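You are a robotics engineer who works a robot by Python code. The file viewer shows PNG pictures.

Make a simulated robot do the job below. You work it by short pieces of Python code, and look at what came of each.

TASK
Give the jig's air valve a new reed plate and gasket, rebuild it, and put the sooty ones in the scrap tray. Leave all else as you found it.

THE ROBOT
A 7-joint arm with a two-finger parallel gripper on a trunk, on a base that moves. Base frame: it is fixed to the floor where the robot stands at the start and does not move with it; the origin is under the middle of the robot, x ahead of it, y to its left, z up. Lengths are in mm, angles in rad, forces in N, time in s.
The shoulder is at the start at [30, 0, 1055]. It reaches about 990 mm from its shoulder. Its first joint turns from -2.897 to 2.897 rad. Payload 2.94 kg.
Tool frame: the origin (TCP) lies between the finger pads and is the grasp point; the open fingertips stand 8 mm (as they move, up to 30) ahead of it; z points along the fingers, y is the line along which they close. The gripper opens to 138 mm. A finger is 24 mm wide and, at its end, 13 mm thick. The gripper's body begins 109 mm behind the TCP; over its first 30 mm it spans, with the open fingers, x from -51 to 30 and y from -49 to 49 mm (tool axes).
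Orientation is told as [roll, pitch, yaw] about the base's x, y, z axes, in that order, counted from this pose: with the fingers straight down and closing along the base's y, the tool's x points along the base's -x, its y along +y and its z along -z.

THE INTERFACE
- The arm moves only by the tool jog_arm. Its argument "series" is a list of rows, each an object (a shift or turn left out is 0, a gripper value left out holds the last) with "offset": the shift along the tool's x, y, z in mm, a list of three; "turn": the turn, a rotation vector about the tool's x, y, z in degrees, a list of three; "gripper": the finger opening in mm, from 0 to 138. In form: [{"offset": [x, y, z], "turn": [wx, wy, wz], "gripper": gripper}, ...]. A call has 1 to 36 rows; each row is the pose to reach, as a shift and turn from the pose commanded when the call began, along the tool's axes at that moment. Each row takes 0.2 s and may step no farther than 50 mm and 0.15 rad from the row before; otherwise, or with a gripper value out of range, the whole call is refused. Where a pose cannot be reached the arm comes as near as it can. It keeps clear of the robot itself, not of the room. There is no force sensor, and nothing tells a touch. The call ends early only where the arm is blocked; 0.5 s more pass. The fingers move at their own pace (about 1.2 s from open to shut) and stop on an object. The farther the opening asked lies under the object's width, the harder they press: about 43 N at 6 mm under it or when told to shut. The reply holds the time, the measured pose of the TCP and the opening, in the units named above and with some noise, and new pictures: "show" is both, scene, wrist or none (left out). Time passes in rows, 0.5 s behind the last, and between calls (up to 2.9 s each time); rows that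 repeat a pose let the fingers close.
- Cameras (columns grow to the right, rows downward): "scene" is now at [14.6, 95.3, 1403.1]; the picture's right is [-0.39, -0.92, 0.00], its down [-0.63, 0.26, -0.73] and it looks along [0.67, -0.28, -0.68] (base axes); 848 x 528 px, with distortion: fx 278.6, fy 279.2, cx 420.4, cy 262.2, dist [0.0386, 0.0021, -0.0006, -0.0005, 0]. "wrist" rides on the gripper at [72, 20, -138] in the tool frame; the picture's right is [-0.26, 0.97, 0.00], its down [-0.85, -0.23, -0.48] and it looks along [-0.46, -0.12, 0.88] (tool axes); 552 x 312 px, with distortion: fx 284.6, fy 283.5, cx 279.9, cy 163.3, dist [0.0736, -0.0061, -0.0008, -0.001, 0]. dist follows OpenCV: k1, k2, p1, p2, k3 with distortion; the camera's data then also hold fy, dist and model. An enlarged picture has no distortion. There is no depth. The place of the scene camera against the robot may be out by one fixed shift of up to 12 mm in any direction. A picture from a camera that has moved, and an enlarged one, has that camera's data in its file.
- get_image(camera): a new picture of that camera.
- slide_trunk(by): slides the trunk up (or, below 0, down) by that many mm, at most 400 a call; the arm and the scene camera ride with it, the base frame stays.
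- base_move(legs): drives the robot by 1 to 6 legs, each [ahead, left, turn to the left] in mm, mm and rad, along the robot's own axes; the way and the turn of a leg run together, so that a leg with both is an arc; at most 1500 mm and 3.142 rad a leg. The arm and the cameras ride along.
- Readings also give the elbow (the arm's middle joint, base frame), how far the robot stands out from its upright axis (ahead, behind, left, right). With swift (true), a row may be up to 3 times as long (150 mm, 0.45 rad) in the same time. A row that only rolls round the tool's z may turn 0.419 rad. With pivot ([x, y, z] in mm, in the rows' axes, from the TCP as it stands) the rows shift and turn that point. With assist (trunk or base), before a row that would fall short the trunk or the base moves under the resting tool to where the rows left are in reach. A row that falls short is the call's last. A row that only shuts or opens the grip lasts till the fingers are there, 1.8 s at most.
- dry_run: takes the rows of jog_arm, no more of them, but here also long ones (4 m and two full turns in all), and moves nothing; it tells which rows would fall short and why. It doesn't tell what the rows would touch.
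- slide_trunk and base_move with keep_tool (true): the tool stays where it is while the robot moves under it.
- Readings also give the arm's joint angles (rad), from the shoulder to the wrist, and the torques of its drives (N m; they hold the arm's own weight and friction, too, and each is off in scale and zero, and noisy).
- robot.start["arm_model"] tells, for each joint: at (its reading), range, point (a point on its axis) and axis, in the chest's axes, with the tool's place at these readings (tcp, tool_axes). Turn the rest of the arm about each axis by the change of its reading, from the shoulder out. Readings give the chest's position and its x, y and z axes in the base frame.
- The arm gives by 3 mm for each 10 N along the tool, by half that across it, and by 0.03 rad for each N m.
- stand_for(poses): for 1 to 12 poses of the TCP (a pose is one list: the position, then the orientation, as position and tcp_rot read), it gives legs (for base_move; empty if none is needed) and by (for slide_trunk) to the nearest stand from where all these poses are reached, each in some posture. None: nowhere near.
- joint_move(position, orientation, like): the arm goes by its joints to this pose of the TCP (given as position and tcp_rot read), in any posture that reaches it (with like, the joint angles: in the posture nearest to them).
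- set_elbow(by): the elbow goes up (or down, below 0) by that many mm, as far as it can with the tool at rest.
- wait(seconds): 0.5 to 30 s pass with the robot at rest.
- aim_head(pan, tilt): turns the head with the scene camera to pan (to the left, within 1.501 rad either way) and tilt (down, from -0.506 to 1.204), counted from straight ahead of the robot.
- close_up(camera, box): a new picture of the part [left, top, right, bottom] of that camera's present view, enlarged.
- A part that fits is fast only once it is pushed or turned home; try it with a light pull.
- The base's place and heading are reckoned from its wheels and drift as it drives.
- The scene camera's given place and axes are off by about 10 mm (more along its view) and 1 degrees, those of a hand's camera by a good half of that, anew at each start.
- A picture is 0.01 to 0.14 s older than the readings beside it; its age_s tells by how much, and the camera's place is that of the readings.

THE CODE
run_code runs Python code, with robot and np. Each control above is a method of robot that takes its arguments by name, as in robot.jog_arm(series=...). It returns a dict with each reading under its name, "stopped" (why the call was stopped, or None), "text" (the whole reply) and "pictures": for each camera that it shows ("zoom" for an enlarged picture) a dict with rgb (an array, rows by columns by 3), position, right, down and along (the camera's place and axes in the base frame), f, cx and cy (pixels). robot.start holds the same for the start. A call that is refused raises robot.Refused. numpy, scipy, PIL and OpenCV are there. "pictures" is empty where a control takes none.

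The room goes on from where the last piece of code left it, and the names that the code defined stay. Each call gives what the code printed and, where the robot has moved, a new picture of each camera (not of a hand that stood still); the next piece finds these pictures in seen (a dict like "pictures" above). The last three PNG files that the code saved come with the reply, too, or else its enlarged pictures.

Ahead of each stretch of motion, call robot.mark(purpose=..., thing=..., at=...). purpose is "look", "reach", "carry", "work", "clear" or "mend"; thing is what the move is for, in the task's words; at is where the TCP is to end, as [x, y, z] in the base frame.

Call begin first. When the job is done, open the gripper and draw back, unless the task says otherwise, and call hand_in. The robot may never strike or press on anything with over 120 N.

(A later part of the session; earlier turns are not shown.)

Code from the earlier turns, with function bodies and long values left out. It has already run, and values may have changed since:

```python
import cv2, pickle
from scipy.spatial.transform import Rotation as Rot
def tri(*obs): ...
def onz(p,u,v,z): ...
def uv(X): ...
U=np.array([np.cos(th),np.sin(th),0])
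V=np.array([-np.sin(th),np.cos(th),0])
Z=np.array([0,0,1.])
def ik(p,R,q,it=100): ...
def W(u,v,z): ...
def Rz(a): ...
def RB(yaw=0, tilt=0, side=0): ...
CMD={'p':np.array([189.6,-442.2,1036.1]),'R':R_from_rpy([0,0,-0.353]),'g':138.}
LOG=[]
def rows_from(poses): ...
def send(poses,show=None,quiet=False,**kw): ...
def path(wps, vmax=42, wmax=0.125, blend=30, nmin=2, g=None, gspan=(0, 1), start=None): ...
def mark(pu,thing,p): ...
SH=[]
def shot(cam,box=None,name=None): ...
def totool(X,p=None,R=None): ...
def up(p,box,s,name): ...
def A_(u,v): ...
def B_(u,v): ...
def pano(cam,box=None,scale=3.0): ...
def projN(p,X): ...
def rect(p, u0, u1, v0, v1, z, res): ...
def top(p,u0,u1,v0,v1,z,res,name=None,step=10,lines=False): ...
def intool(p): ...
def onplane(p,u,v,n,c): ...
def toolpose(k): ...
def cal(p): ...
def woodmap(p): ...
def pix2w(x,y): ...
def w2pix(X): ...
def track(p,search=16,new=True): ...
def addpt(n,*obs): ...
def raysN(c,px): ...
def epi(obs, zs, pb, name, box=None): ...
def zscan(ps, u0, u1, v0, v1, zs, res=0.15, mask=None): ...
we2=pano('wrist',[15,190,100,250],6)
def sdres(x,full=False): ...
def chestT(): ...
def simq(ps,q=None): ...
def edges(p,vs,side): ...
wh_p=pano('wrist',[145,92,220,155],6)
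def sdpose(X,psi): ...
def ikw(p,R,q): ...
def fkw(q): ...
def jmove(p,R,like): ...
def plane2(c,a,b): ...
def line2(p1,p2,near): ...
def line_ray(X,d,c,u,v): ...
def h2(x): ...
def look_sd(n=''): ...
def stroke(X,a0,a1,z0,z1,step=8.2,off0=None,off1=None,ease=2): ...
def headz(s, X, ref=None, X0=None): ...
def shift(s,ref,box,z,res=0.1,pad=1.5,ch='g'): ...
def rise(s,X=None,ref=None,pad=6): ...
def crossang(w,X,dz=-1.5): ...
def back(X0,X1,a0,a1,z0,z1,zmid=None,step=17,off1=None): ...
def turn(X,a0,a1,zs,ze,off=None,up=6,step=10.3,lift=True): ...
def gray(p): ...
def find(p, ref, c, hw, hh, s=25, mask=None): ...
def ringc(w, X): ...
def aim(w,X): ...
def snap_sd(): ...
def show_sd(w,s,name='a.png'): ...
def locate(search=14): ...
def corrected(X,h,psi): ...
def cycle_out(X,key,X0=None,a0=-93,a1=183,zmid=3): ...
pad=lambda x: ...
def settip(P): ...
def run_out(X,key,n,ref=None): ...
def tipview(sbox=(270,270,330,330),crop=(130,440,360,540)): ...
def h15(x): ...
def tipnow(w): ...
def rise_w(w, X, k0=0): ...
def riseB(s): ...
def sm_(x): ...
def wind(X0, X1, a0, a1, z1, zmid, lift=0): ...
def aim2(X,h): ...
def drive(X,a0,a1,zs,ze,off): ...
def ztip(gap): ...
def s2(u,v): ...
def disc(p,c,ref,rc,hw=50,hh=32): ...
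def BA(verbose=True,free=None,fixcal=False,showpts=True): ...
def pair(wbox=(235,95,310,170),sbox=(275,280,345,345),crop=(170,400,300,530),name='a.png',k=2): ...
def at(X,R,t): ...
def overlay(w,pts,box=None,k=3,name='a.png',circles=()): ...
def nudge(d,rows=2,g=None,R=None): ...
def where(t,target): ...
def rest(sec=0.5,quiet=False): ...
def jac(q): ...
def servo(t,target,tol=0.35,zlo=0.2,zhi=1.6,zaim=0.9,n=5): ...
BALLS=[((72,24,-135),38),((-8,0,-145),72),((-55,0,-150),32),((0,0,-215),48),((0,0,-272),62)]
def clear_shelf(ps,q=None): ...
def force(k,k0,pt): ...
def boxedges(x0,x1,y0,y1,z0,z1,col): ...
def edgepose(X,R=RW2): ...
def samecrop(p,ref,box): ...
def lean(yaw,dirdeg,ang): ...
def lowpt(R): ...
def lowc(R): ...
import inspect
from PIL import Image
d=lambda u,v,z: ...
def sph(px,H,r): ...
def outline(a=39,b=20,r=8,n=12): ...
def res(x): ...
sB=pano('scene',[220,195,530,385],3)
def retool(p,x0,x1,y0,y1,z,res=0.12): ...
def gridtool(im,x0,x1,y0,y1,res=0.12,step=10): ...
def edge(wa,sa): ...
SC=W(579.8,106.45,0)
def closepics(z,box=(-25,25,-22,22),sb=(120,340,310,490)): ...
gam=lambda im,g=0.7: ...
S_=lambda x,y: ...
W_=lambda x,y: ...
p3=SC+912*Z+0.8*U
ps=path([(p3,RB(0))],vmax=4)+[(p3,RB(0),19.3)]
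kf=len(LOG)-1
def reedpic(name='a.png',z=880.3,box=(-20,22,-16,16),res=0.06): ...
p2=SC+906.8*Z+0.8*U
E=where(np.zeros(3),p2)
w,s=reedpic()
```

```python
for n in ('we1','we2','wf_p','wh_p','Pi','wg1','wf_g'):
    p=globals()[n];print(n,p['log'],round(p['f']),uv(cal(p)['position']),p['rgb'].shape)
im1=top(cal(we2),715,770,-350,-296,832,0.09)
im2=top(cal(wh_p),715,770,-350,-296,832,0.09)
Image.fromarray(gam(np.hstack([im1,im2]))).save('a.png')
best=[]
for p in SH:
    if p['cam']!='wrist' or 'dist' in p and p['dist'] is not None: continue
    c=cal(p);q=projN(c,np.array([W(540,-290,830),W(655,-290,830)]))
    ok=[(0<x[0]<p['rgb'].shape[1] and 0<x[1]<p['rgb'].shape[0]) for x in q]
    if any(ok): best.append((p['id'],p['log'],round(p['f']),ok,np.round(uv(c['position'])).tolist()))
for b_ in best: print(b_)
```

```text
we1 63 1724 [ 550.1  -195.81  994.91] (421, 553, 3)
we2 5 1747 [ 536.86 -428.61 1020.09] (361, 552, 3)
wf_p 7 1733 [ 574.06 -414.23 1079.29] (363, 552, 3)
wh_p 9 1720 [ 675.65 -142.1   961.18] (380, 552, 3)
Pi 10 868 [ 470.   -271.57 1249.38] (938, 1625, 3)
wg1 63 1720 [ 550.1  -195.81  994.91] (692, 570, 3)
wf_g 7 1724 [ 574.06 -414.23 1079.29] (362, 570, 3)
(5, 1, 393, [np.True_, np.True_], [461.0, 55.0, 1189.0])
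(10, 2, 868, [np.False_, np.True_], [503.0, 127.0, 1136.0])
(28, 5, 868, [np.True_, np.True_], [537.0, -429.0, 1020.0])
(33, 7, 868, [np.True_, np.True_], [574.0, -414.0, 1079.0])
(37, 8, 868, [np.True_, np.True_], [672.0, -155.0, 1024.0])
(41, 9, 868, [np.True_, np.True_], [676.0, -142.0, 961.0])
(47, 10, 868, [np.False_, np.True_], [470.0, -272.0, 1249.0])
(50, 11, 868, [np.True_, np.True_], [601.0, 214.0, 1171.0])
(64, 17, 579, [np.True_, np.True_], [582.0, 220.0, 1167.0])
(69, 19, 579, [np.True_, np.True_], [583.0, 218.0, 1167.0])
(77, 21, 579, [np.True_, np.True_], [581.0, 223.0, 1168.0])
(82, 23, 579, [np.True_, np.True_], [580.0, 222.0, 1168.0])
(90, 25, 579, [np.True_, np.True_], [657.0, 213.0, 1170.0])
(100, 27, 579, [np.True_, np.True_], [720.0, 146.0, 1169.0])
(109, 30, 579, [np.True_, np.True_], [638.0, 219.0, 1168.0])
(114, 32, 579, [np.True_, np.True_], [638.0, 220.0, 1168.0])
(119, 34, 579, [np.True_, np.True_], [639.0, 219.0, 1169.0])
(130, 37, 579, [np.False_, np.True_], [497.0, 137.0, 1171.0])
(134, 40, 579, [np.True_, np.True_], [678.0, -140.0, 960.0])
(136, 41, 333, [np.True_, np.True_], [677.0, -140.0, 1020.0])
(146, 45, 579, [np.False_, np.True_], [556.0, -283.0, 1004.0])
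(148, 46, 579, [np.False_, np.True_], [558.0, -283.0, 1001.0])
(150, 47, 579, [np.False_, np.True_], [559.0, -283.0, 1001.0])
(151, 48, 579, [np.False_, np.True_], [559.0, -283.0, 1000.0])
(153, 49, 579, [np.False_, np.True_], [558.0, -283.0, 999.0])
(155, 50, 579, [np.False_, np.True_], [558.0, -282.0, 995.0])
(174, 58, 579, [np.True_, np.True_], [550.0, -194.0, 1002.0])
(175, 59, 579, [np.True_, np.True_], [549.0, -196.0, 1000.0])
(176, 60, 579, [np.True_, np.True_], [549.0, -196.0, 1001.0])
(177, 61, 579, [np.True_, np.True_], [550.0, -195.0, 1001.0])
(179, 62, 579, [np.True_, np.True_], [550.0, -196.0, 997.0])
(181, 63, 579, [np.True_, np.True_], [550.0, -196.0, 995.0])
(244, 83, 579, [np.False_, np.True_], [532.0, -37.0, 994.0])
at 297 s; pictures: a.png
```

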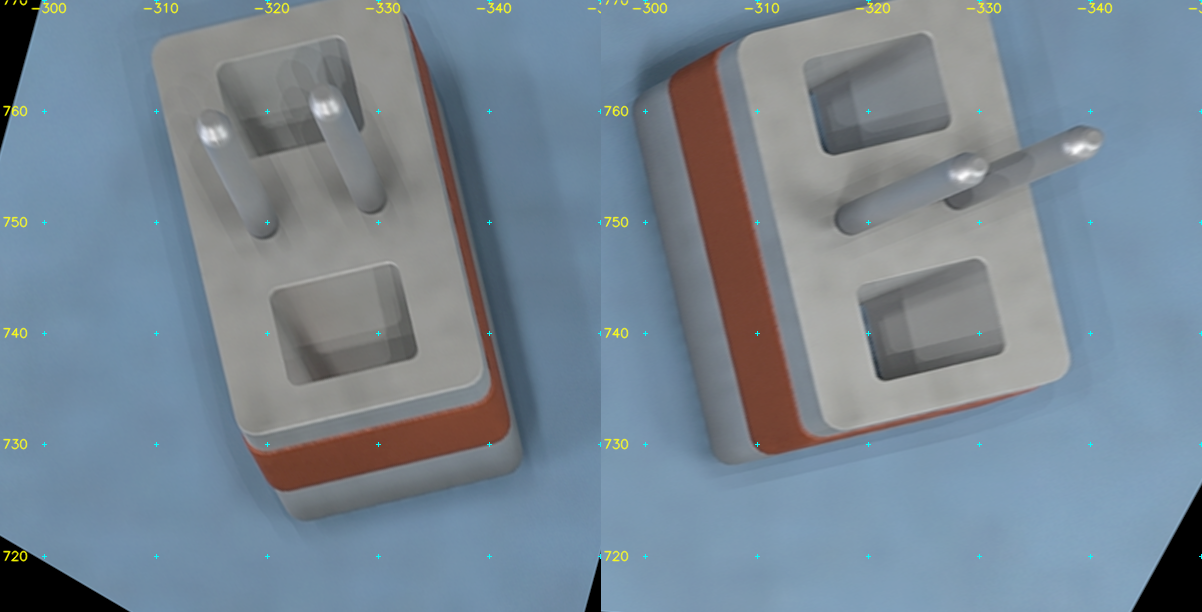

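```python
rows=[]
for i in (28,181,41):
    rows.append(top(cal(SH[i]),520,680,-325,-205,823,0.25,step=20))
Image.fromarray(np.hstack(rows)).save('a.png')
im=np.hstack([top(cal(p),525,565,-320,-260,823,0.1) for p in (SH[28],SH[181])])
Image.fromarray(im).save('b.png')
# new plate by triangulation
def fromtop(u0,u1,v0,v1,z,res,x,y): return W(u1-y*res,v1-x*res,z)
def tri_top(items):
    obs=[]
    for p,X in items: c=cal(p);obs.append((c,*projN(c,X)))
    return tri(*obs)
F=lambda x,y:fromtop(715,770,-350,-296,832,0.09,x,y)
for nm,a_,b_ in (('pin1 top',(213,128),(968,172)),('pin2 top',(325,102),(1083,144)),('pin1 foot',(263,224),(850,220)),('win near centre',(344,324),(931,319)),('win far centre',(290,97),(878,94))):
    X,e=tri_top([(we2,F(*a_)),(wh_p,F(b_[0]-601,b_[1]))]);print(nm,uv(X),e)
```

```text
pin1 top [ 750.43 -319.27  838.78] [0.04, 0.04]
pin2 top [ 752.74 -328.98  838.8 ] [0.01, 0.01]
pin1 foot [ 750.57 -319.29  831.35] [0.0, 0.0]
win near centre [ 741.59 -326.6   831.34] [0.03, 0.03]
win far centre [ 761.95 -321.77  831.41] [0.02, 0.02]
at 297 s; pictures: a.png, b.png
```

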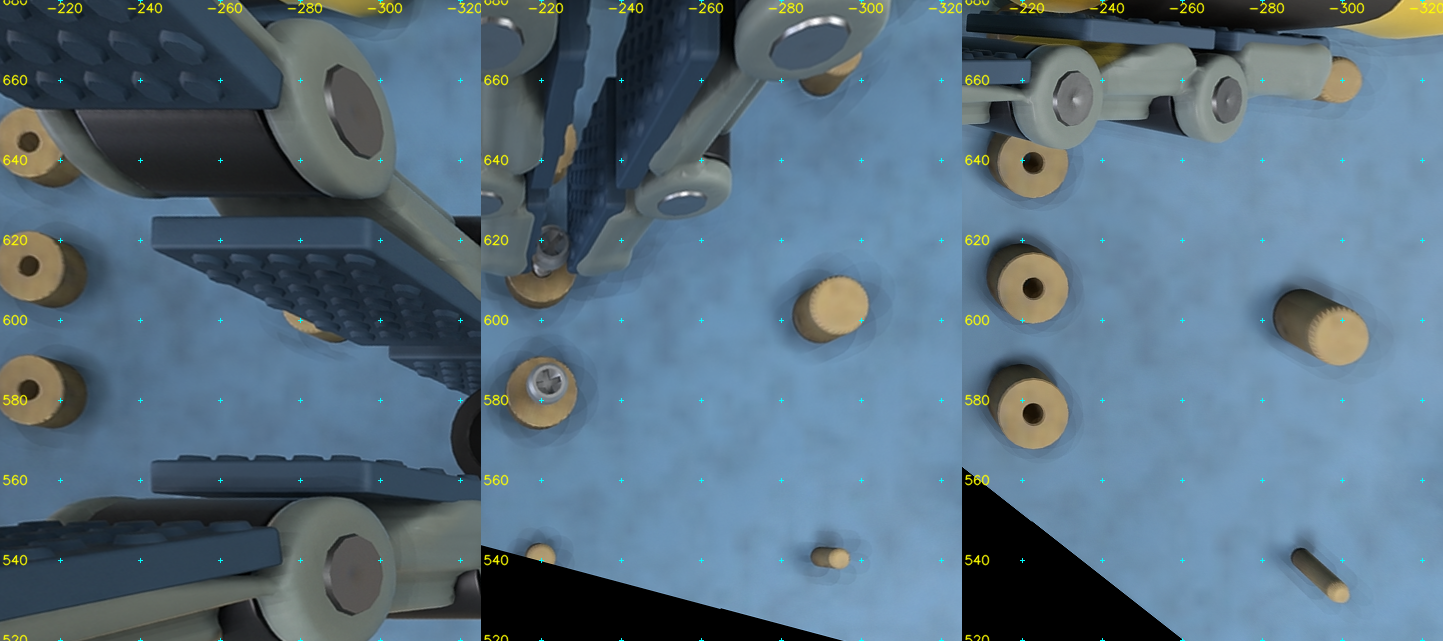

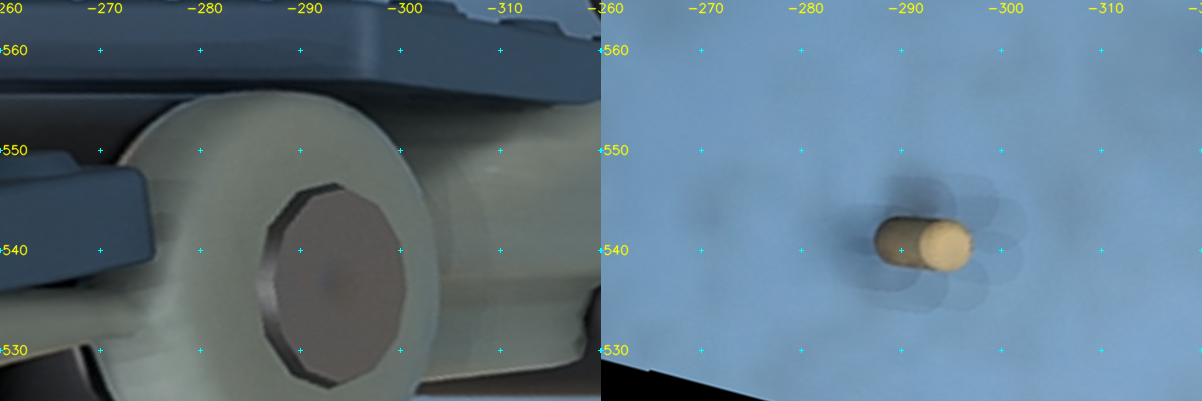

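```python
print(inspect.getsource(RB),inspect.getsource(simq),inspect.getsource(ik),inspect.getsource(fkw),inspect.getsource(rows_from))
print(BALLS)
print([ (np.round(j['range'],2).tolist()) for j in robot.start['arm_model']['joints']] if 'joints' in robot.start['arm_model'] else robot.start['arm_model'])
c=cal(sB);s0=cal(shot('scene'))
print('bench front',uv(onz(s0,300,404,819.7)),uv(onz(s0,200,446,819.7)),uv(onz(s0,690,238,819.7)))
Image.fromarray(w['rgb'][::4,::4]).save('a.png')
```

```text
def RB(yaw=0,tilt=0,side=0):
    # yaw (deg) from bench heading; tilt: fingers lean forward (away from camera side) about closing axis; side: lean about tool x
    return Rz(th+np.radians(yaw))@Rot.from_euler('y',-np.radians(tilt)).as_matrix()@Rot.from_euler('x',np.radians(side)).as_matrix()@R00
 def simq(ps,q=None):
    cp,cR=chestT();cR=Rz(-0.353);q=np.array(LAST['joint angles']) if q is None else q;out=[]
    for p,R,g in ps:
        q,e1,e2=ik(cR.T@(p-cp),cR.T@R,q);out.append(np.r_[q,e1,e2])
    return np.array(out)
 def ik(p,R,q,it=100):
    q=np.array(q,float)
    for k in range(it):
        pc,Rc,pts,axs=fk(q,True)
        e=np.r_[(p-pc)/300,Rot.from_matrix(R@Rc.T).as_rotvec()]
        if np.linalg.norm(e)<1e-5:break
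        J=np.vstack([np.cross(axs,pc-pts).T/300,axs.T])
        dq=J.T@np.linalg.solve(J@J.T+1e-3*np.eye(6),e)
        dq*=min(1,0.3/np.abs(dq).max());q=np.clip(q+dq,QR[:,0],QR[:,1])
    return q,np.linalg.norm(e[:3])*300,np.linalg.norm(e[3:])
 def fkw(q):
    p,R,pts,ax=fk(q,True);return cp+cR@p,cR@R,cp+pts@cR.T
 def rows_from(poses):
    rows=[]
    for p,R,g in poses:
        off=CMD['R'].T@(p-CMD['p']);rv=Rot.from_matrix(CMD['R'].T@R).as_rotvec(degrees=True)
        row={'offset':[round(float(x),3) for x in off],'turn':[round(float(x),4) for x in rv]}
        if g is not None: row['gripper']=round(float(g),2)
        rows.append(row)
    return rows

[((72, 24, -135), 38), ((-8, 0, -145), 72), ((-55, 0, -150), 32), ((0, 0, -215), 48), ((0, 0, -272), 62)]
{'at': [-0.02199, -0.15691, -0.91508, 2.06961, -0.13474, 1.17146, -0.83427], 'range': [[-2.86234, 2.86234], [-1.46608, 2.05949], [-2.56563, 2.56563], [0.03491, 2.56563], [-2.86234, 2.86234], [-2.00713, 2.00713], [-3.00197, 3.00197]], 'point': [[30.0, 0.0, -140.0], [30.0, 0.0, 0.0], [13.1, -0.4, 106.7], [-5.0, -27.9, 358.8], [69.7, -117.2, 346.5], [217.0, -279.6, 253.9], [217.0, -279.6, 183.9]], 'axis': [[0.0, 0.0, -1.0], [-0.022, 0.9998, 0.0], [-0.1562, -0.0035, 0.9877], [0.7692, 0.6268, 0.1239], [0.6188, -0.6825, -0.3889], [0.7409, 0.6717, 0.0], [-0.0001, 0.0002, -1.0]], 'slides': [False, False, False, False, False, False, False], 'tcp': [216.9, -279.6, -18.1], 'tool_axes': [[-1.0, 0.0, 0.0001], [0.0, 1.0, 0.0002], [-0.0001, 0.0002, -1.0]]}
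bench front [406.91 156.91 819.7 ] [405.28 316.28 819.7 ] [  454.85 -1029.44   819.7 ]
at 297 s; pictures: a.png
```

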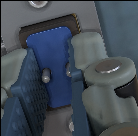

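```python
tipc=np.array([-11.5,0,29.])   # the pad's low corner when the hand leans forward (camera under)
for al in (45,55,60,65,70):
    for sg in (-1,1):
        R=RB(0,al)
        c=np.array([sg*11.5,0,29.])
        if (R@c)[2]>(R@np.array([-sg*11.5,0,29.]))[2]: continue
        pg=at(W(577,106.4,875),R,c)
        ps=path([(SC+950*Z,RB(0)),(pg+30*Z,R),(pg,R)])
        qs=simq(ps);pts=fkw(qs[-1,:7])[2]
        print('al',al,sg,np.round(qs[-1],2),'tcp',np.round(uv(pg)),'wrist',np.round(uv(pts[5])),'cam',np.round(uv(pg+R@np.array([72,24,-135.]))))
R=RB(0,55);pg=at(W(577,106.4,875),R,np.array([11.5,0,29.]))
q0=simq(path([(SC+950*Z,RB(0)),(pg+30*Z,R),(pg,R)]))[-1,:7]
for nm,X in (('post',W(601,-290,842)),('restf',W(541,-154,842)),('restd',W(778,-153,842))):
  for yaw in (60,90,120,150,180):
    R2=RB(yaw,-72);pd=at(X,R2,np.array([0,0,29.]))
    ps=path([(pg+90*Z,R),(W(560,-50,1000),RB(yaw/2,0)),(pd+90*Z,RB(yaw,-30)),(pd,R2)],start=(pg,R))
    m,qs=clear_shelf(ps,q0);pts=fkw(qs[-1,:7])[2]
    print(nm,yaw,np.round(qs[-1],2),'maxerr',np.round(qs[:,7].max(),1),'shelf',m,'wrist',np.round(uv(pts[5])),'elbow',np.round(uv(pts[3])))
Image.fromarray(w['rgb'][::4,::4]).save('a.png')
```

```text
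al 45 1 [-0.31  0.23  0.37  2.49 -1.99  0.58  2.51  0.    0.  ] tcp [565. 106. 904.] wrist [ 373.  105. 1096.] cam [418. 130. 948.]
al 55 1 [-0.36  0.33  0.4   2.57 -2.21  0.89  2.8   8.57  0.02] tcp [560. 106. 901.] wrist [ 342.  108. 1059.] cam [408. 130. 920.]
al 60 1 [-0.39  0.41  0.41  2.57 -2.26  1.06  2.89 24.21  0.05] tcp [558. 106. 899.] wrist [ 334.  115. 1040.] cam [405. 130. 905.]
al 65 1 [-0.43  0.5   0.4   2.57 -2.3   1.24  2.97 32.    0.07] tcp [556. 106. 898.] wrist [ 326.  120. 1017.] cam [403. 130. 889.]
al 70 1 [-0.39  0.63  0.47  2.57 -2.32  1.46  3.   31.63  0.07] tcp [554. 106. 896.] wrist [317. 121. 991.] cam [402. 130. 874.]
post 60 [-0.37  1.23 -0.57  1.26 -0.5   1.47 -0.84  0.    0.  ] maxerr 8.2 shelf 26.1 wrist [745. -44. 935.] elbow [ 476.   38. 1147.]
post 90 [-0.77  1.14 -0.8   1.87 -0.7   0.82 -0.73  0.    0.  ] maxerr 8.2 shelf 101.4 wrist [602.  -6. 935.] elbow [ 403.  145. 1183.]
post 120 [-1.23  1.62 -1.19  2.35 -0.32 -0.14 -0.97  0.    0.  ] maxerr 8.2 shelf 140.4 wrist [458. -44. 935.] elbow [ 296.  254. 1025.]
post 150 [-0.08  0.86 -0.39  2.57  0.22 -1.46 -2.77 21.09  0.04] maxerr 35.2 shelf 160.3 wrist [ 368. -152.  933.] elbow [ 438.  -62. 1265.]
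post 180 [-1.   -1.47 -1.94  2.47 -2.86  0.43 -2.02 54.25  0.2 ] maxerr 54.2 shelf 163.0 wrist [ 299. -312.  967.] elbow [ -24. -392. 1080.]
restf 60 [-0.57  1.12 -0.41  1.45 -0.46  1.59 -0.63  0.    0.  ] maxerr 8.2 shelf 138.7 wrist [685.  92. 935.] elbow [ 437.   97. 1184.]
restf 90 [-0.91  0.99 -0.53  1.92 -0.7   1.13 -0.54  0.    0.  ] maxerr 8.2 shelf 167.4 wrist [542. 130. 935.] elbow [ 353.  166. 1229.]
restf 120 [-1.2   0.95 -0.64  2.39 -1.28  0.75 -0.07  0.    0.  ] maxerr 8.2 shelf 173.6 wrist [398.  92. 935.] elbow [ 274.  208. 1243.]
restf 150 [ -0.92   0.92  -0.43   2.57  -2.27   1.24   0.65 106.02   0.22] maxerr 166.7 shelf 175.5 wrist [354.  28. 923.] elbow [ 340.  162. 1248.]
restf 180 [ -0.25  -1.47  -2.29   2.57  -2.86   0.4   -2.51 371.47   0.65] maxerr 371.5 shelf 177.6 wrist [  92. -283.  899.] elbow [-199. -186. 1070.]
restd 60 [-0.26  1.69 -0.53  0.08 -0.42  2.01 -1.08 66.25  0.18] maxerr 66.2 shelf 24.7 wrist [828.  93. 946.] elbow [491.   1. 982.]
restd 90 [-0.57  1.43 -0.69  0.83 -0.49  1.43 -1.1   0.    0.  ] maxerr 8.2 shelf 23.3 wrist [779. 131. 935.] elbow [ 459.  104. 1078.]
restd 120 [-1.04  1.41 -1.08  1.65 -0.41  0.51 -1.1   0.    0.  ] maxerr 8.2 shelf 17.2 wrist [635.  93. 935.] elbow [ 352.  221. 1098.]
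restd 150 [-1.02  1.28 -1.01  2.11  0.52 -0.54 -2.29  0.    0.  ] maxerr 8.2 shelf 8.8 wrist [531. -12. 935.] elbow [ 352.  211. 1141.]
restd 180 [-1.85 -1.47 -1.94  2.25 -2.86  0.95 -1.42 56.28  0.28] maxerr 56.3 shelf -1.1 wrist [ 487. -159.  953.] elbow [ 275. -409. 1080.]
at 297 s; pictures: a.png
```

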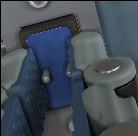

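```python
print(LOG[0].keys())
print([(i,L.get('gap'),L.get('g')) for i,L in enumerate(LOG)])
wz=pano('wrist',[238,122,298,152],6)
Image.fromarray(cv2.resize(gam(wz['rgb']),None,fx=2,fy=2,interpolation=cv2.INTER_CUBIC)).save('a.png')
```

```text
dict_keys(['p', 'R', 'pm', 'Rm', 'gap', 'q', 't'])
[(0, 138, None), (1, 50.5, None), (2, 40.4, None), (3, 19.3, None), (4, 19.3, None), (5, 19.3, None), (6, 19.3, None), (7, 52.0, None), (8, 52.0, None), (9, 33.1, None), (10, 33.1, None), (11, 33.1, None), (12, 33.1, None), (13, 33.1, None), (14, 33.1, None), (15, 33.1, None), (16, 33.1, None), (17, 33.1, None), (18, 33.1, None), (19, 33.1, None), (20, 33.1, None), (21, 33.1, None), (22, 33.1, None), (23, 33.1, None), (24, 33.1, None), (25, 33.1, None), (26, 33.1, None), (27, 33.1, None), (28, 33.1, None), (29, 33.1, None), (30, 33.1, None), (31, 33.1, None), (32, 33.1, None), (33, 33.1, None), (34, 33.1, None), (35, 33.1, None), (36, 33.1, None), (37, 33.1, None), (38, 33.1, None), (39, 33.1, None), (40, 33.1, None), (41, 46.2, None), (42, 16.9, None), (43, 9.1, None), (44, 9.1, None), (45, 9.1, None), (46, 9.1, None), (47, 9.1, None), (48, 9.1, None), (49, 9.1, None), (50, 9.1, None), (51, 17.7, None), (52, 13.7, None), (53, 13.7, None), (54, 13.9, None), (55, 13.4, None), (56, 8.8, None), (57, 8.8, None), (58, 8.8, None), (59, 8.8, None), (60, 8.8, None), (61, 8.8, None), (62, 8.8, None), (63, 8.8, None), (64, 17.6, None), (65, 12.8, None), (66, 1.8, None), (67, 1.8, None), (68, 1.8, None), (69, 14.1, None), (70, 42.2, None), (71, 31.9, None), (72, 31.9, None), (73, 31.9, None), (74, 31.9, None), (75, 31.9, None), (76, 31.9, None), (77, 31.9, None), (78, 31.9, None), (79, 31.9, None), (80, 31.9, None), (81, 31.9, None), (82, 31.9, None), (83, 31.9, None), (84, 43.8, None), (85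, 29.9, None), (86, 20.9, None), (87, 18.1, None), (88, 18.1, None), (89, 18.1, None), (90, 25.2, None), (91, 21.3, None), (92, 13.5, None), (93, 16.3, None), (94, 15.2, None), (95, 19.0, None), (96, 19.0, None), (97, 13.9, None)]
at 297 s; pictures: a.png
```

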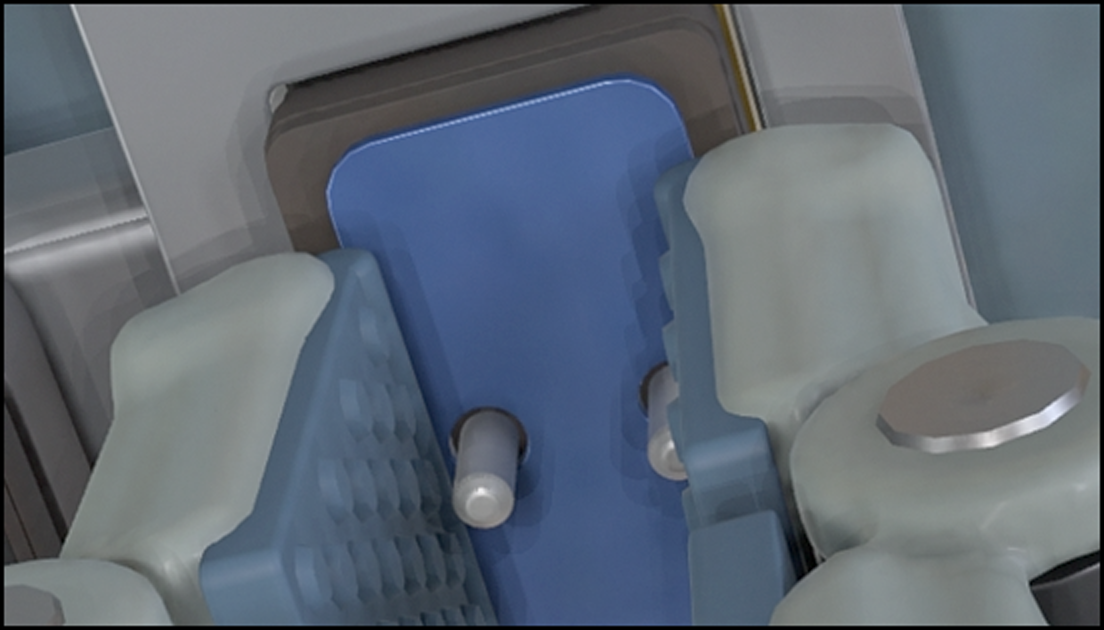

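```python
AL=35
RG=RB(0,AL);cor=np.array([11.5,0,ztip(23)])
PLc=W(579.3,106.35,879.6)            # centre of the plate's top face in the pocket
pG=at(W(573.0,106.35,874.6),RG,cor)
p_up=CMD['p']+9*Z
ps=path([(p_up,RB(0)),(at(W(571,106.35,888),RB(0,18),cor),RB(0,18)),(pG+6*Z,RG)],vmax=12,wmax=0.1,blend=4,g=29,gspan=(0.25,1))
qs=simq(ps);print(len(ps));print(np.round(qs,2))
print([np.round(uv(p+R@cor),1).tolist() for p,R,g in ps])
r=robot.dry_run(series=rows_from(ps));print(r['text'])
Image.fromarray(w['rgb'][::4,::4]).save('a.png')
```

```text
9
[[ 0.08  0.47  0.59  1.83 -0.32  0.94  0.65  0.    0.  ]
 [ 0.08  0.45  0.59  1.84 -0.33  0.92  0.66  0.    0.  ]
 [ 0.07  0.38  0.58  1.94 -0.37  0.8   0.71  0.    0.  ]
 [ 0.05  0.31  0.56  2.03 -0.43  0.69  0.79  0.    0.  ]
 [-0.01  0.26  0.52  2.12 -0.53  0.57  0.91  0.    0.  ]
 [-0.09  0.21  0.45  2.21 -0.7   0.47  1.11  0.    0.  ]
 [-0.22  0.19  0.35  2.3  -0.99  0.39  1.43  0.    0.  ]
 [-0.32  0.18  0.27  2.36 -1.3   0.37  1.76  0.    0.  ]
 [-0.35  0.18  0.26  2.37 -1.4   0.37  1.88  0.    0.  ]]
[[569.1, 106.4, 880.5], [569.4, 106.4, 884.5], [570.1, 106.4, 886.5], [570.2, 106.4, 887.1], [570.8, 106.4, 886.7], [571.7, 106.4, 885.1], [572.4, 106.4, 882.7], [572.8, 106.4, 881.1], [573.0, 106.3, 880.6]]
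every row is in reach
at 297 s; pictures: scene, wrist, a.png
```

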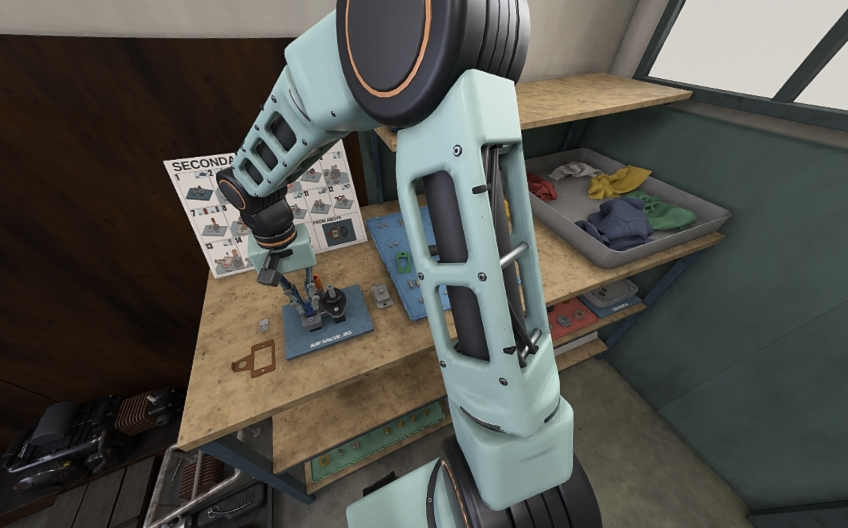

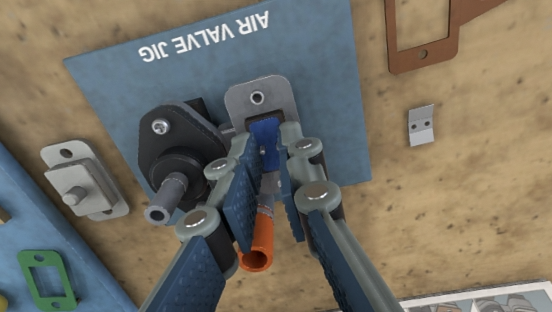

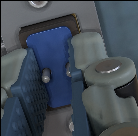

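```python
mark('reach','sooty reed plate',pG)
ps=path([(CMD['p']+11*Z,RB(0)),(at(W(571,106.35,891),RB(0,18),cor),RB(0,18)),(pG+8*Z,RG)],vmax=12,wmax=0.09,blend=4,g=29,gspan=(0.2,1))
send(ps)
E=where(cor,pG+RG@cor);print(uv(E))
tp,tR=toolpose(len(LOG)-1);print(np.degrees(Rot.from_matrix(tR@RG.T).as_rotvec()))
w=pano('wrist',[225,80,330,190],5)
s=pano('scene',[296,298,330,330],6)
Image.fromarray(gam(w['rgb'])).save('c.png')
Image.fromarray(cv2.resize(gam(s['rgb'][100:380,280:560]),None,fx=3,fy=3,interpolation=cv2.INTER_CUBIC)).save('b.png')
```

```text
t 299.3 cmd [565.62 106.35 913.18] err [-1.43  0.54  0.22] rot err [0.41 0.02 0.29] gap 29.3 
  q [-0.32  0.16  0.28  2.38 -1.38  0.37  1.85] tq [ 0.21 -9.2   0.91 -5.15 -0.39  0.38 -0.01] elbow [ 224.13  -31.12 1405.7 ] trunk [-275.0, 179.0]
  off target [-1.29 -0.11  8.9 ]
[571.71 106.24 883.5 ]
[ 0.38 -0.02  0.14]
at 299 s; pictures: scene, wrist, c.png, b.png
```

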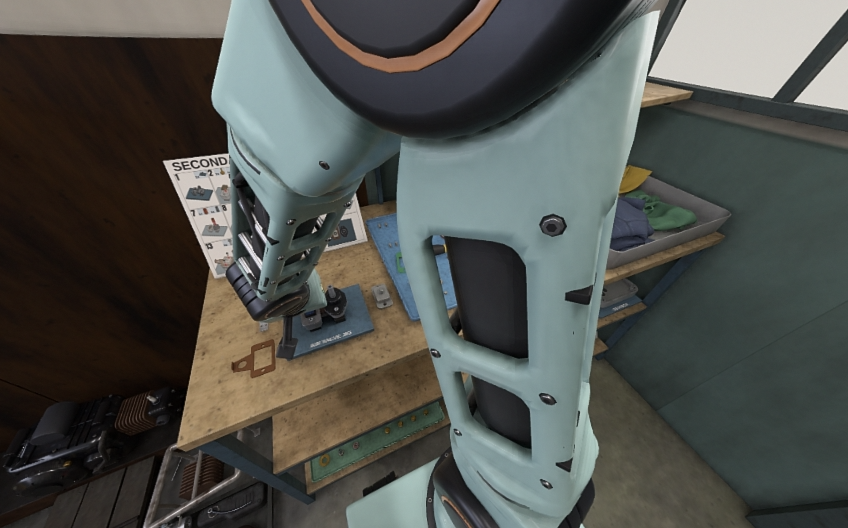

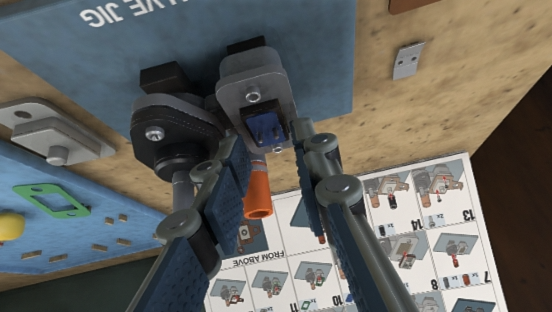

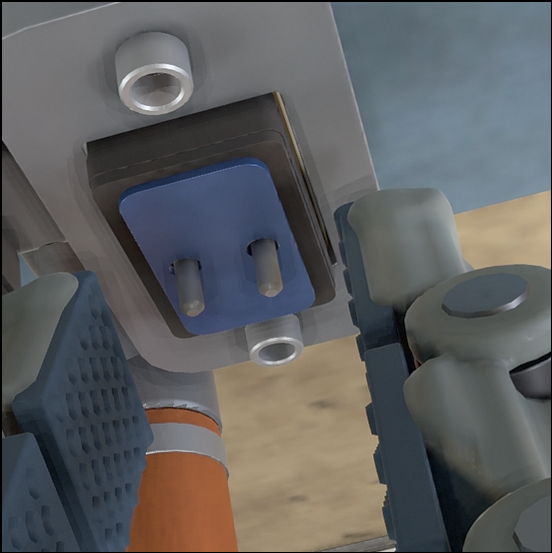

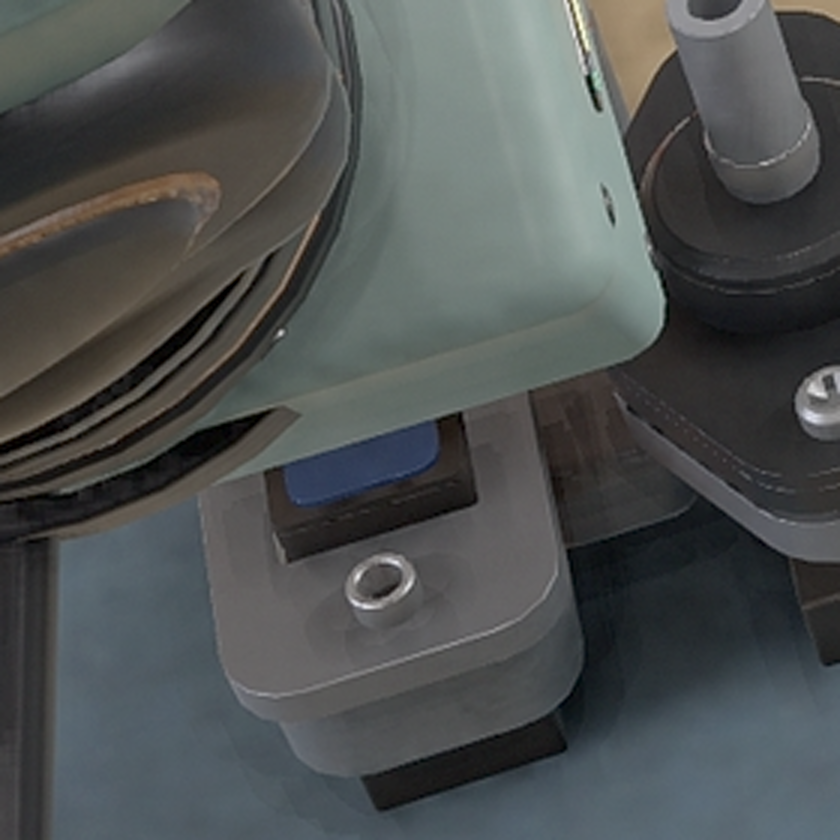

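```python
k0=len(LOG)-1
pG2=CMD['p']+1.3*U-9.0*Z
ps=path([(pG2,RG)],vmax=4)+[(pG2,RG,14)]
send(ps)
print(force(len(LOG)-1,k0,cor))
E=where(cor,pG+RG@cor);print(uv(E))
tpG,tRG=toolpose(len(LOG)-1)
wq0=pano('wrist',[225,80,330,190],5)
Image.fromarray(gam(wq0['rgb'])).save('c.png')
pp=pano('wrist',[215,200,470,312],4);Image.fromarray(pp['rgb'][::-1,::-1]).save('a.png')
```

```text
t 301.6 cmd [566.92 106.35 904.18] err [ 0.05 -0.36  0.72] rot err [-0.01 -0.43 -0.04] gap 22.9 
  q [-0.33  0.19  0.27  2.38 -1.49  0.37  1.96] tq [-0.08 -9.8   0.58 -4.86 -0.4   0.45 -0.01] elbow [ 237.15  -28.57 1404.8 ] trunk [-275.0, 179.0]
(array([ 1.51, -0.03, -1.59]), array([-0.24,  0.49,  2.12]))
  off target [ 0.4  -0.3   0.12]
[573.4  106.05 874.72]
at 302 s; pictures: scene, wrist, c.png, a.png
```

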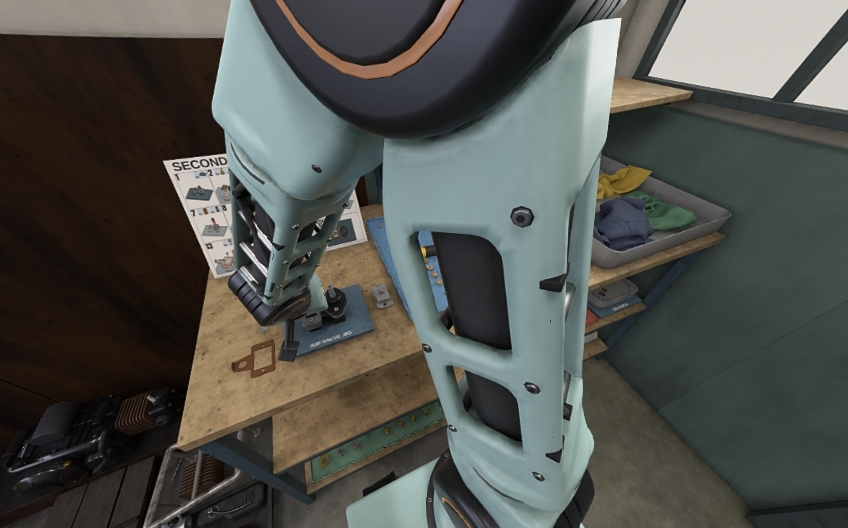

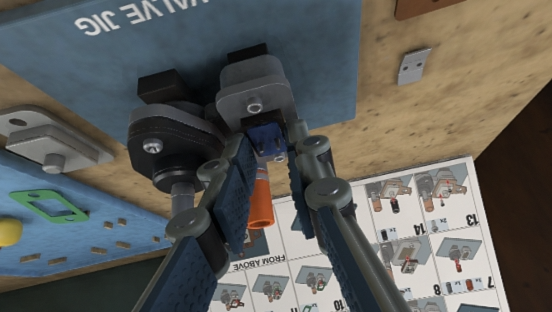

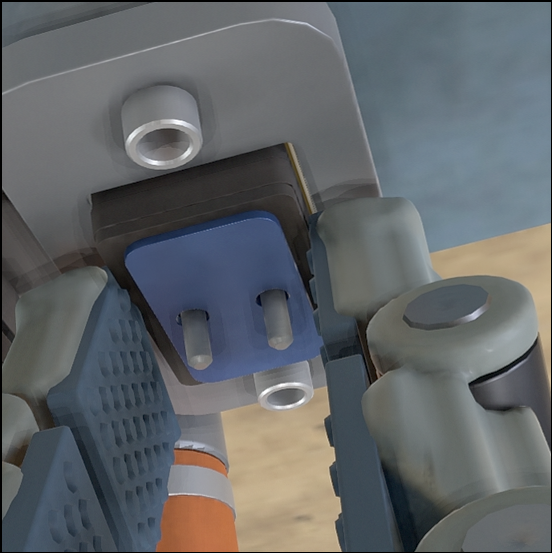

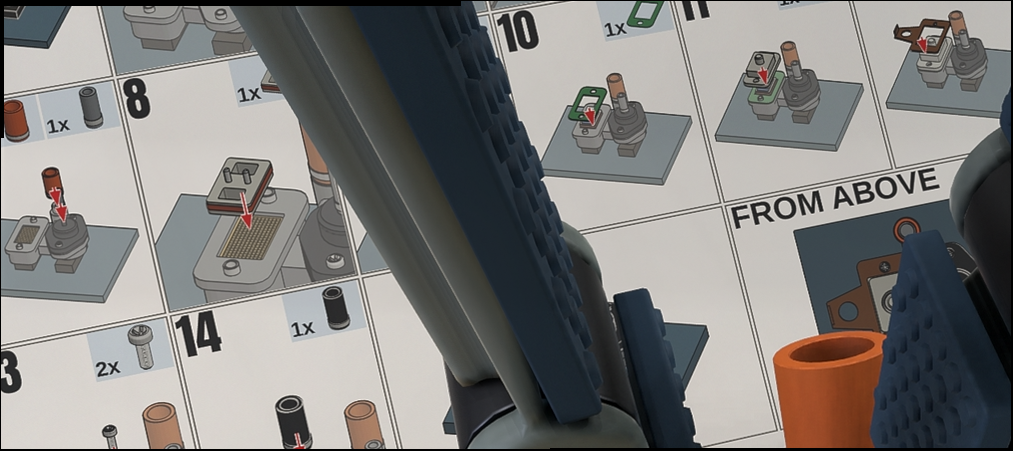

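```python
Bm=np.c_[U,V,Z]
T_plate=tRG.T@(PLc-tpG);R_plate=tRG.T@Bm     # plate axes (a, b, n) in the tool
def plpose(X,Rp): 
    R=Rp@R_plate.T;return X-R@T_plate,R
def Rroll(theta,yaw=90):
    # plate turned by theta about its short axis; at theta=90 its pins point to the hand's side
    Ry=Rz(np.radians(yaw))@Bm
    return Rot.from_rotvec(Ry[:,1]*np.radians(theta)).as_matrix()@Ry
CAPS=[((579.4,50.9),880,929,7),((635.8,80.3),850,912,11),((579.4,50.9),860,896,19),((560,-361),823,863.2,10),((581,-219),823,843,5),((611,-219),823,843,5)]
BOX=[((540,24,820),(620,126,883)),((561,-81,820),(639,-41,847)),((665,-330,820),(715,-208,860)),((400,-1000,700),(1000,330,819.7)),((487,-440,820),(497,-100,833)),((487,-112,820),(900,-102,833)),((497,-17,820),(655,175,830))]
def clear_all(ps,g=23,fing=True):
    out=[]
    for p,R,_ in ps:
        B=[(np.array(c,float),r) for c,r in BALLS]
        if fing:
            for s_ in(-1,1): B+=[(np.array([0,s_*(g/2+13),-3.]),15),(np.array([0,s_*(g/2+17),-35.]),16),(np.array([0,s_*32,-75.]),22)]
        best=(1e9,)
        for i,(c,r) in enumerate(B):
            x=uv(p+R@c)
            for j,(xy,z0,z1,rr) in enumerate(CAPS):
                dd=np.hypot(max(np.hypot(x[0]-xy[0],x[1]-xy[1])-rr,0),x[2]-np.clip(x[2],z0,z1))-r
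                if dd<best[0]: best=(dd,i,'cap',j)
            for j,(lo,hi) in enumerate(BOX):
                dd=np.linalg.norm(x-np.clip(x,lo,hi))-r
                if dd<best[0]: best=(dd,i,'box',j)
        out.append((round(float(best[0]),1),)+best[1:])
    return out
pS,RS=plpose(W(540.8,-170,823+18.25),Rroll(90))
print(uv(pS),np.degrees(Rot.from_matrix(RS@RB(90,-55).T).as_rotvec()),[uv(Rroll(90)[:,i]) for i in range(3)])
mark('carry','sooty reed plate',pS)
send(path([(CMD['p']+16*Z,RG)],vmax=6))
wq1=pano('wrist',[225,80,330,190],5)
Image.fromarray(gam(wq1['rgb'])).save('c.png')
```

```text
[ 541.2  -144.34  854.7 ] [ 0.33 -0.08 -0.18] [array([ 0.,  0., -1.]), array([-1.,  0., -0.]), array([0., 1., 0.])]
t 302.9 cmd [566.92 106.35 920.18] err [-0.69 -0.95  0.72] rot err [-0.01 -0.43 -0.04] gap 22.9 
  q [-0.32  0.15  0.28  2.37 -1.34  0.37  1.81] tq [ 0.16 -9.47  0.69 -5.35 -0.55  0.22  0.08] elbow [ 221.51  -35.28 1406.  ] trunk [-275.0, 179.0]
at 303 s; pictures: scene, wrist, c.png
```

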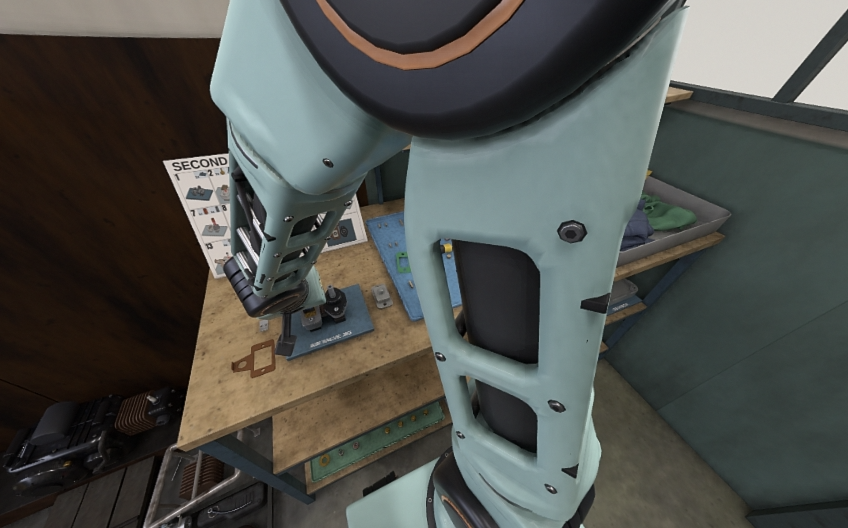

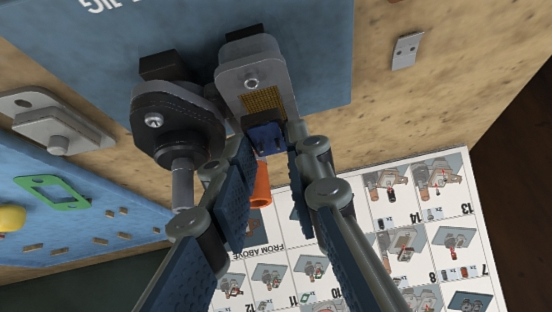

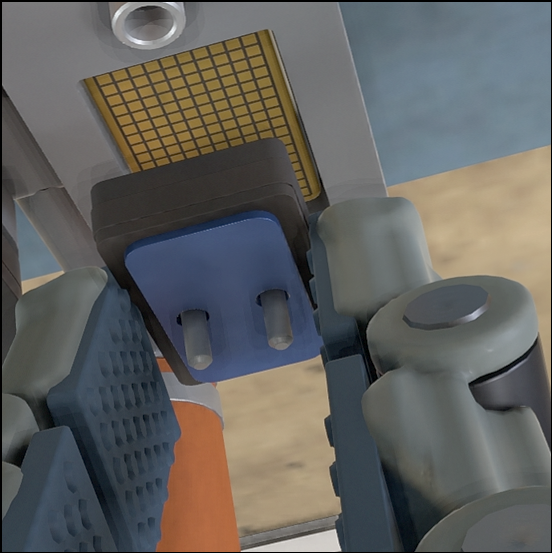

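```python
def wp(X,R): return (at(X,R,T_plate),R)
wps=[wp(W(572,100,965),RB(5,24)),wp(W(550,-40,970),RB(50,-5)),wp(W(541,-160,915),RB(88,-42)),(pS+7*Z,RS)]
ps=path(wps,blend=35,vmax=38,wmax=0.125)
qs=simq(ps);cl=clear_all(ps)
for (p,R,g),q,c in zip(ps,qs,cl):
    print(np.round(uv(p+R@T_plate)),round(np.degrees(np.arccos((R@R_plate)[2,2]))),np.round(q,2),c)
print(robot.dry_run(series=rows_from(ps))['text'])
Image.fromarray(w['rgb'][::4,::4]).save('a.png')
```

```text
[579. 106. 903.] 2 [-0.28  0.13  0.3   2.34 -1.15  0.37  1.59  0.    0.  ] (11.4, 5, 'cap', 0)
[576. 103. 930.] 6 [-0.17  0.07  0.37  2.27 -0.67  0.43  1.05  0.    0.  ] (23.9, 5, 'cap', 0)
[572.  98. 950.] 11 [-0.09  0.05  0.39  2.18 -0.33  0.55  0.64  0.    0.  ] (39.6, 5, 'cap', 0)
[569.  84. 962.] 15 [-0.03  0.04  0.38  2.13 -0.19  0.64  0.35  0.    0.  ] (49.8, 5, 'cap', 0)
[566.  63. 966.] 19 [ 0.01  0.04  0.36  2.1  -0.1   0.72  0.11  0.    0.  ] (54.8, 5, 'cap', 0)
[563.  45. 966.] 23 [ 0.04  0.06  0.34  2.06 -0.06  0.8  -0.07  0.    0.  ] (57.9, 8, 'cap', 0)
[560.  27. 967.] 27 [ 0.07  0.09  0.33  2.01 -0.05  0.89 -0.23  0.    0.  ] (58.2, 8, 'cap', 0)
[557.   8. 968.] 31 [ 0.1   0.12  0.32  1.97 -0.06  0.97 -0.37  0.    0.  ] (62.6, 8, 'cap', 0)
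[554. -10. 968.] 35 [ 0.12  0.15  0.31  1.93 -0.08  1.04 -0.49  0.    0.  ] (70.5, 8, 'cap', 0)
[551. -28. 967.] 38 [ 0.13  0.19  0.31  1.89 -0.11  1.11 -0.59  0.    0.  ] (79.6, 8, 'cap', 0)
[549. -45. 964.] 42 [ 0.13  0.22  0.31  1.86 -0.17  1.16 -0.66  0.    0.  ] (88.7, 8, 'cap', 0)
[547. -63. 958.] 47 [ 0.11  0.24  0.31  1.86 -0.27  1.18 -0.68  0.    0.  ] (97.7, 8, 'cap', 0)
[546. -80. 951.] 52 [ 0.08  0.27  0.31  1.87 -0.36  1.19 -0.7   0.    0.  ] (107.4, 8, 'cap', 0)
[544. -96. 943.] 57 [ 0.06  0.29  0.3   1.9  -0.46  1.2  -0.71  0.    0.  ] (111.1, 5, 'box', 1)
[ 543. -112.  936.] 62 [ 0.03  0.32  0.3   1.92 -0.55  1.2  -0.71  0.    0.  ] (99.5, 1, 'cap', 0)
[ 542. -129.  929.] 67 [ 0.01  0.34  0.29  1.96 -0.65  1.2  -0.72  0.    0.  ] (87.1, 1, 'cap', 0)
[ 541. -146.  916.] 72 [-0.02  0.37  0.28  2.01 -0.76  1.19 -0.7   0.    0.  ] (71.6, 2, 'cap', 0)
[ 541. -158.  901.] 77 [-0.05  0.42  0.26  2.05 -0.87  1.17 -0.66  0.    0.  ] (50.2, 2, 'cap', 0)
[ 541. -165.  882.] 83 [-0.12  0.51  0.24  2.06 -0.97  1.21 -0.54  0.    0.  ] (24.7, 2, 'cap', 0)
[ 541. -169.  857.] 88 [-0.17  0.62  0.21  2.06 -1.05  1.24 -0.43  0.    0.  ] (5.2, 2, 'box', 0)
[ 541. -170.  848.] 90 [-0.19  0.66  0.2   2.05 -1.07  1.25 -0.39  0.    0.  ] (-7.0, 2, 'box', 0)
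every row is in reach
at 303 s; pictures: scene, wrist, a.png
```

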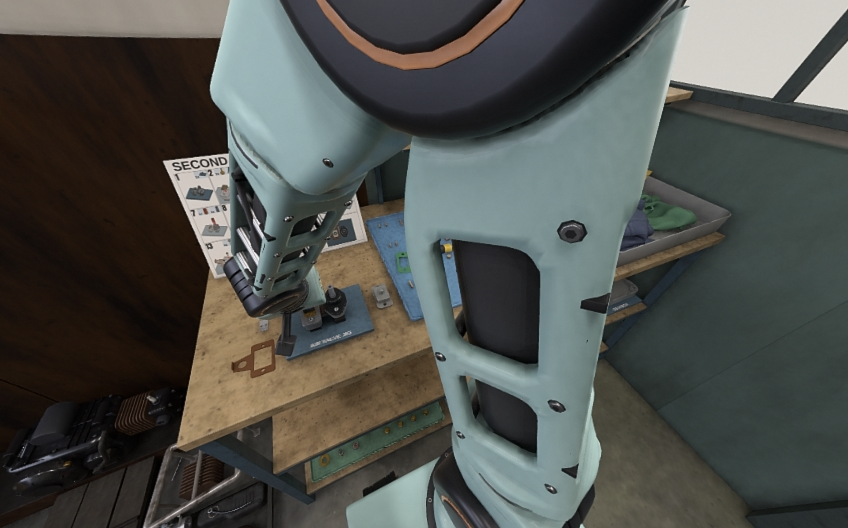

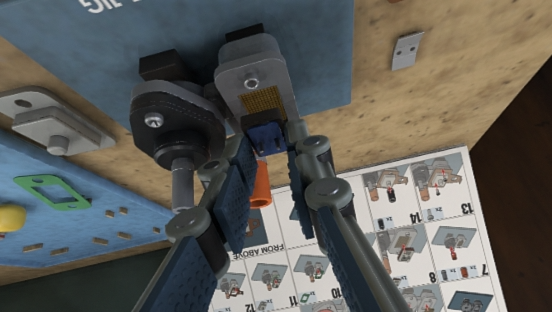

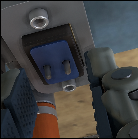

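```python
XS=W(536,-255,823+18.25)
pS,RS=plpose(XS,Rroll(90))
wps=[wp(W(572,100,965),RB(5,24)),wp(W(548,-70,965),RB(50,-5)),wp(W(537,-240,905),RB(88,-44)),(pS+6*Z,RS)]
ps=path(wps,blend=35,vmax=38,wmax=0.125)
qs=simq(ps);cl=clear_all(ps);print(len(ps),min(cl),clear_all([(pS,RS,0)]),qs[:,7].max(),max(round(np.degrees(np.arccos((R@R_plate)[2,2]))) for p,R,g in ps))
assert min(cl)[0]>8
mark('carry','sooty reed plate',pS)
send(ps)
E=where(T_plate,XS);tp,tR=toolpose(len(LOG)-1);print([np.round(uv((tR@R_plate)[:,i]),3) for i in range(3)])
wq2=pano('wrist',[225,80,330,190],5)
Image.fromarray(gam(wq2['rgb'])).save('c.png')
s=pano('scene',[405,270,470,320],6);Image.fromarray(gam(s['rgb'])).save('b.png')
```

```text
21 (10.6, 5, 'cap', 4) [(6.4, 5, 'cap', 4)] 0.0006470079717017075 90
t 307.7 cmd [ 536.4  -229.34  860.7 ] err [-0.25 -0.24  0.8 ] rot err [ 0.07 -0.14  0.2 ] gap 22.9 
  q [-0.05  0.61  0.12  2.15 -1.22  1.12 -0.41] tq [  0.01 -13.36   0.08  -2.61  -0.61   1.4    0.04] elbow [ 380.41  -52.15 1328.8 ] trunk [-275.0, 179.0]
Traceback (most recent call last):
  File "code84", line 6, in where
    locate(8);tp,tR=toolpose(len(LOG)-1);E=tp+tR@t;print('  off target',uv(E-target));return E
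    ~~~~~~^^^
  File "code59", line 8, in locate
    P=pano('wrist',scale=2.0);n=track(P,search=search,new=False);BA(verbose=False,free=[len(LOG)-1],fixcal=True);return P
                                ~~~~~^^^^^^^^^^^^^^^^^^^^^^^^^^^
  File "code21", line 7, in track
    g,m,im=woodmap(p);c=cal(p);ok=cv2.erode(m,np.ones((2*HP-7,2*HP-7),np.uint8),borderValue=0);H_,W_=g.shape;found=[]
           ~~~~~~~^^^
  File "code20", line 28, in woodmap
    im=rect(cal(p),*BOX,CAL['zt'],RES);hsv=cv2.cvtColor(cv2.GaussianBlur(im,(0,0),2),cv2.COLOR_RGB2HSV)
TypeError: rect() takes 7 positional arguments but 10 were given
at 308 s; pictures: scene, wrist, 1419_zoom.png, 1420_zoom.png, 1421_zoom.png
```

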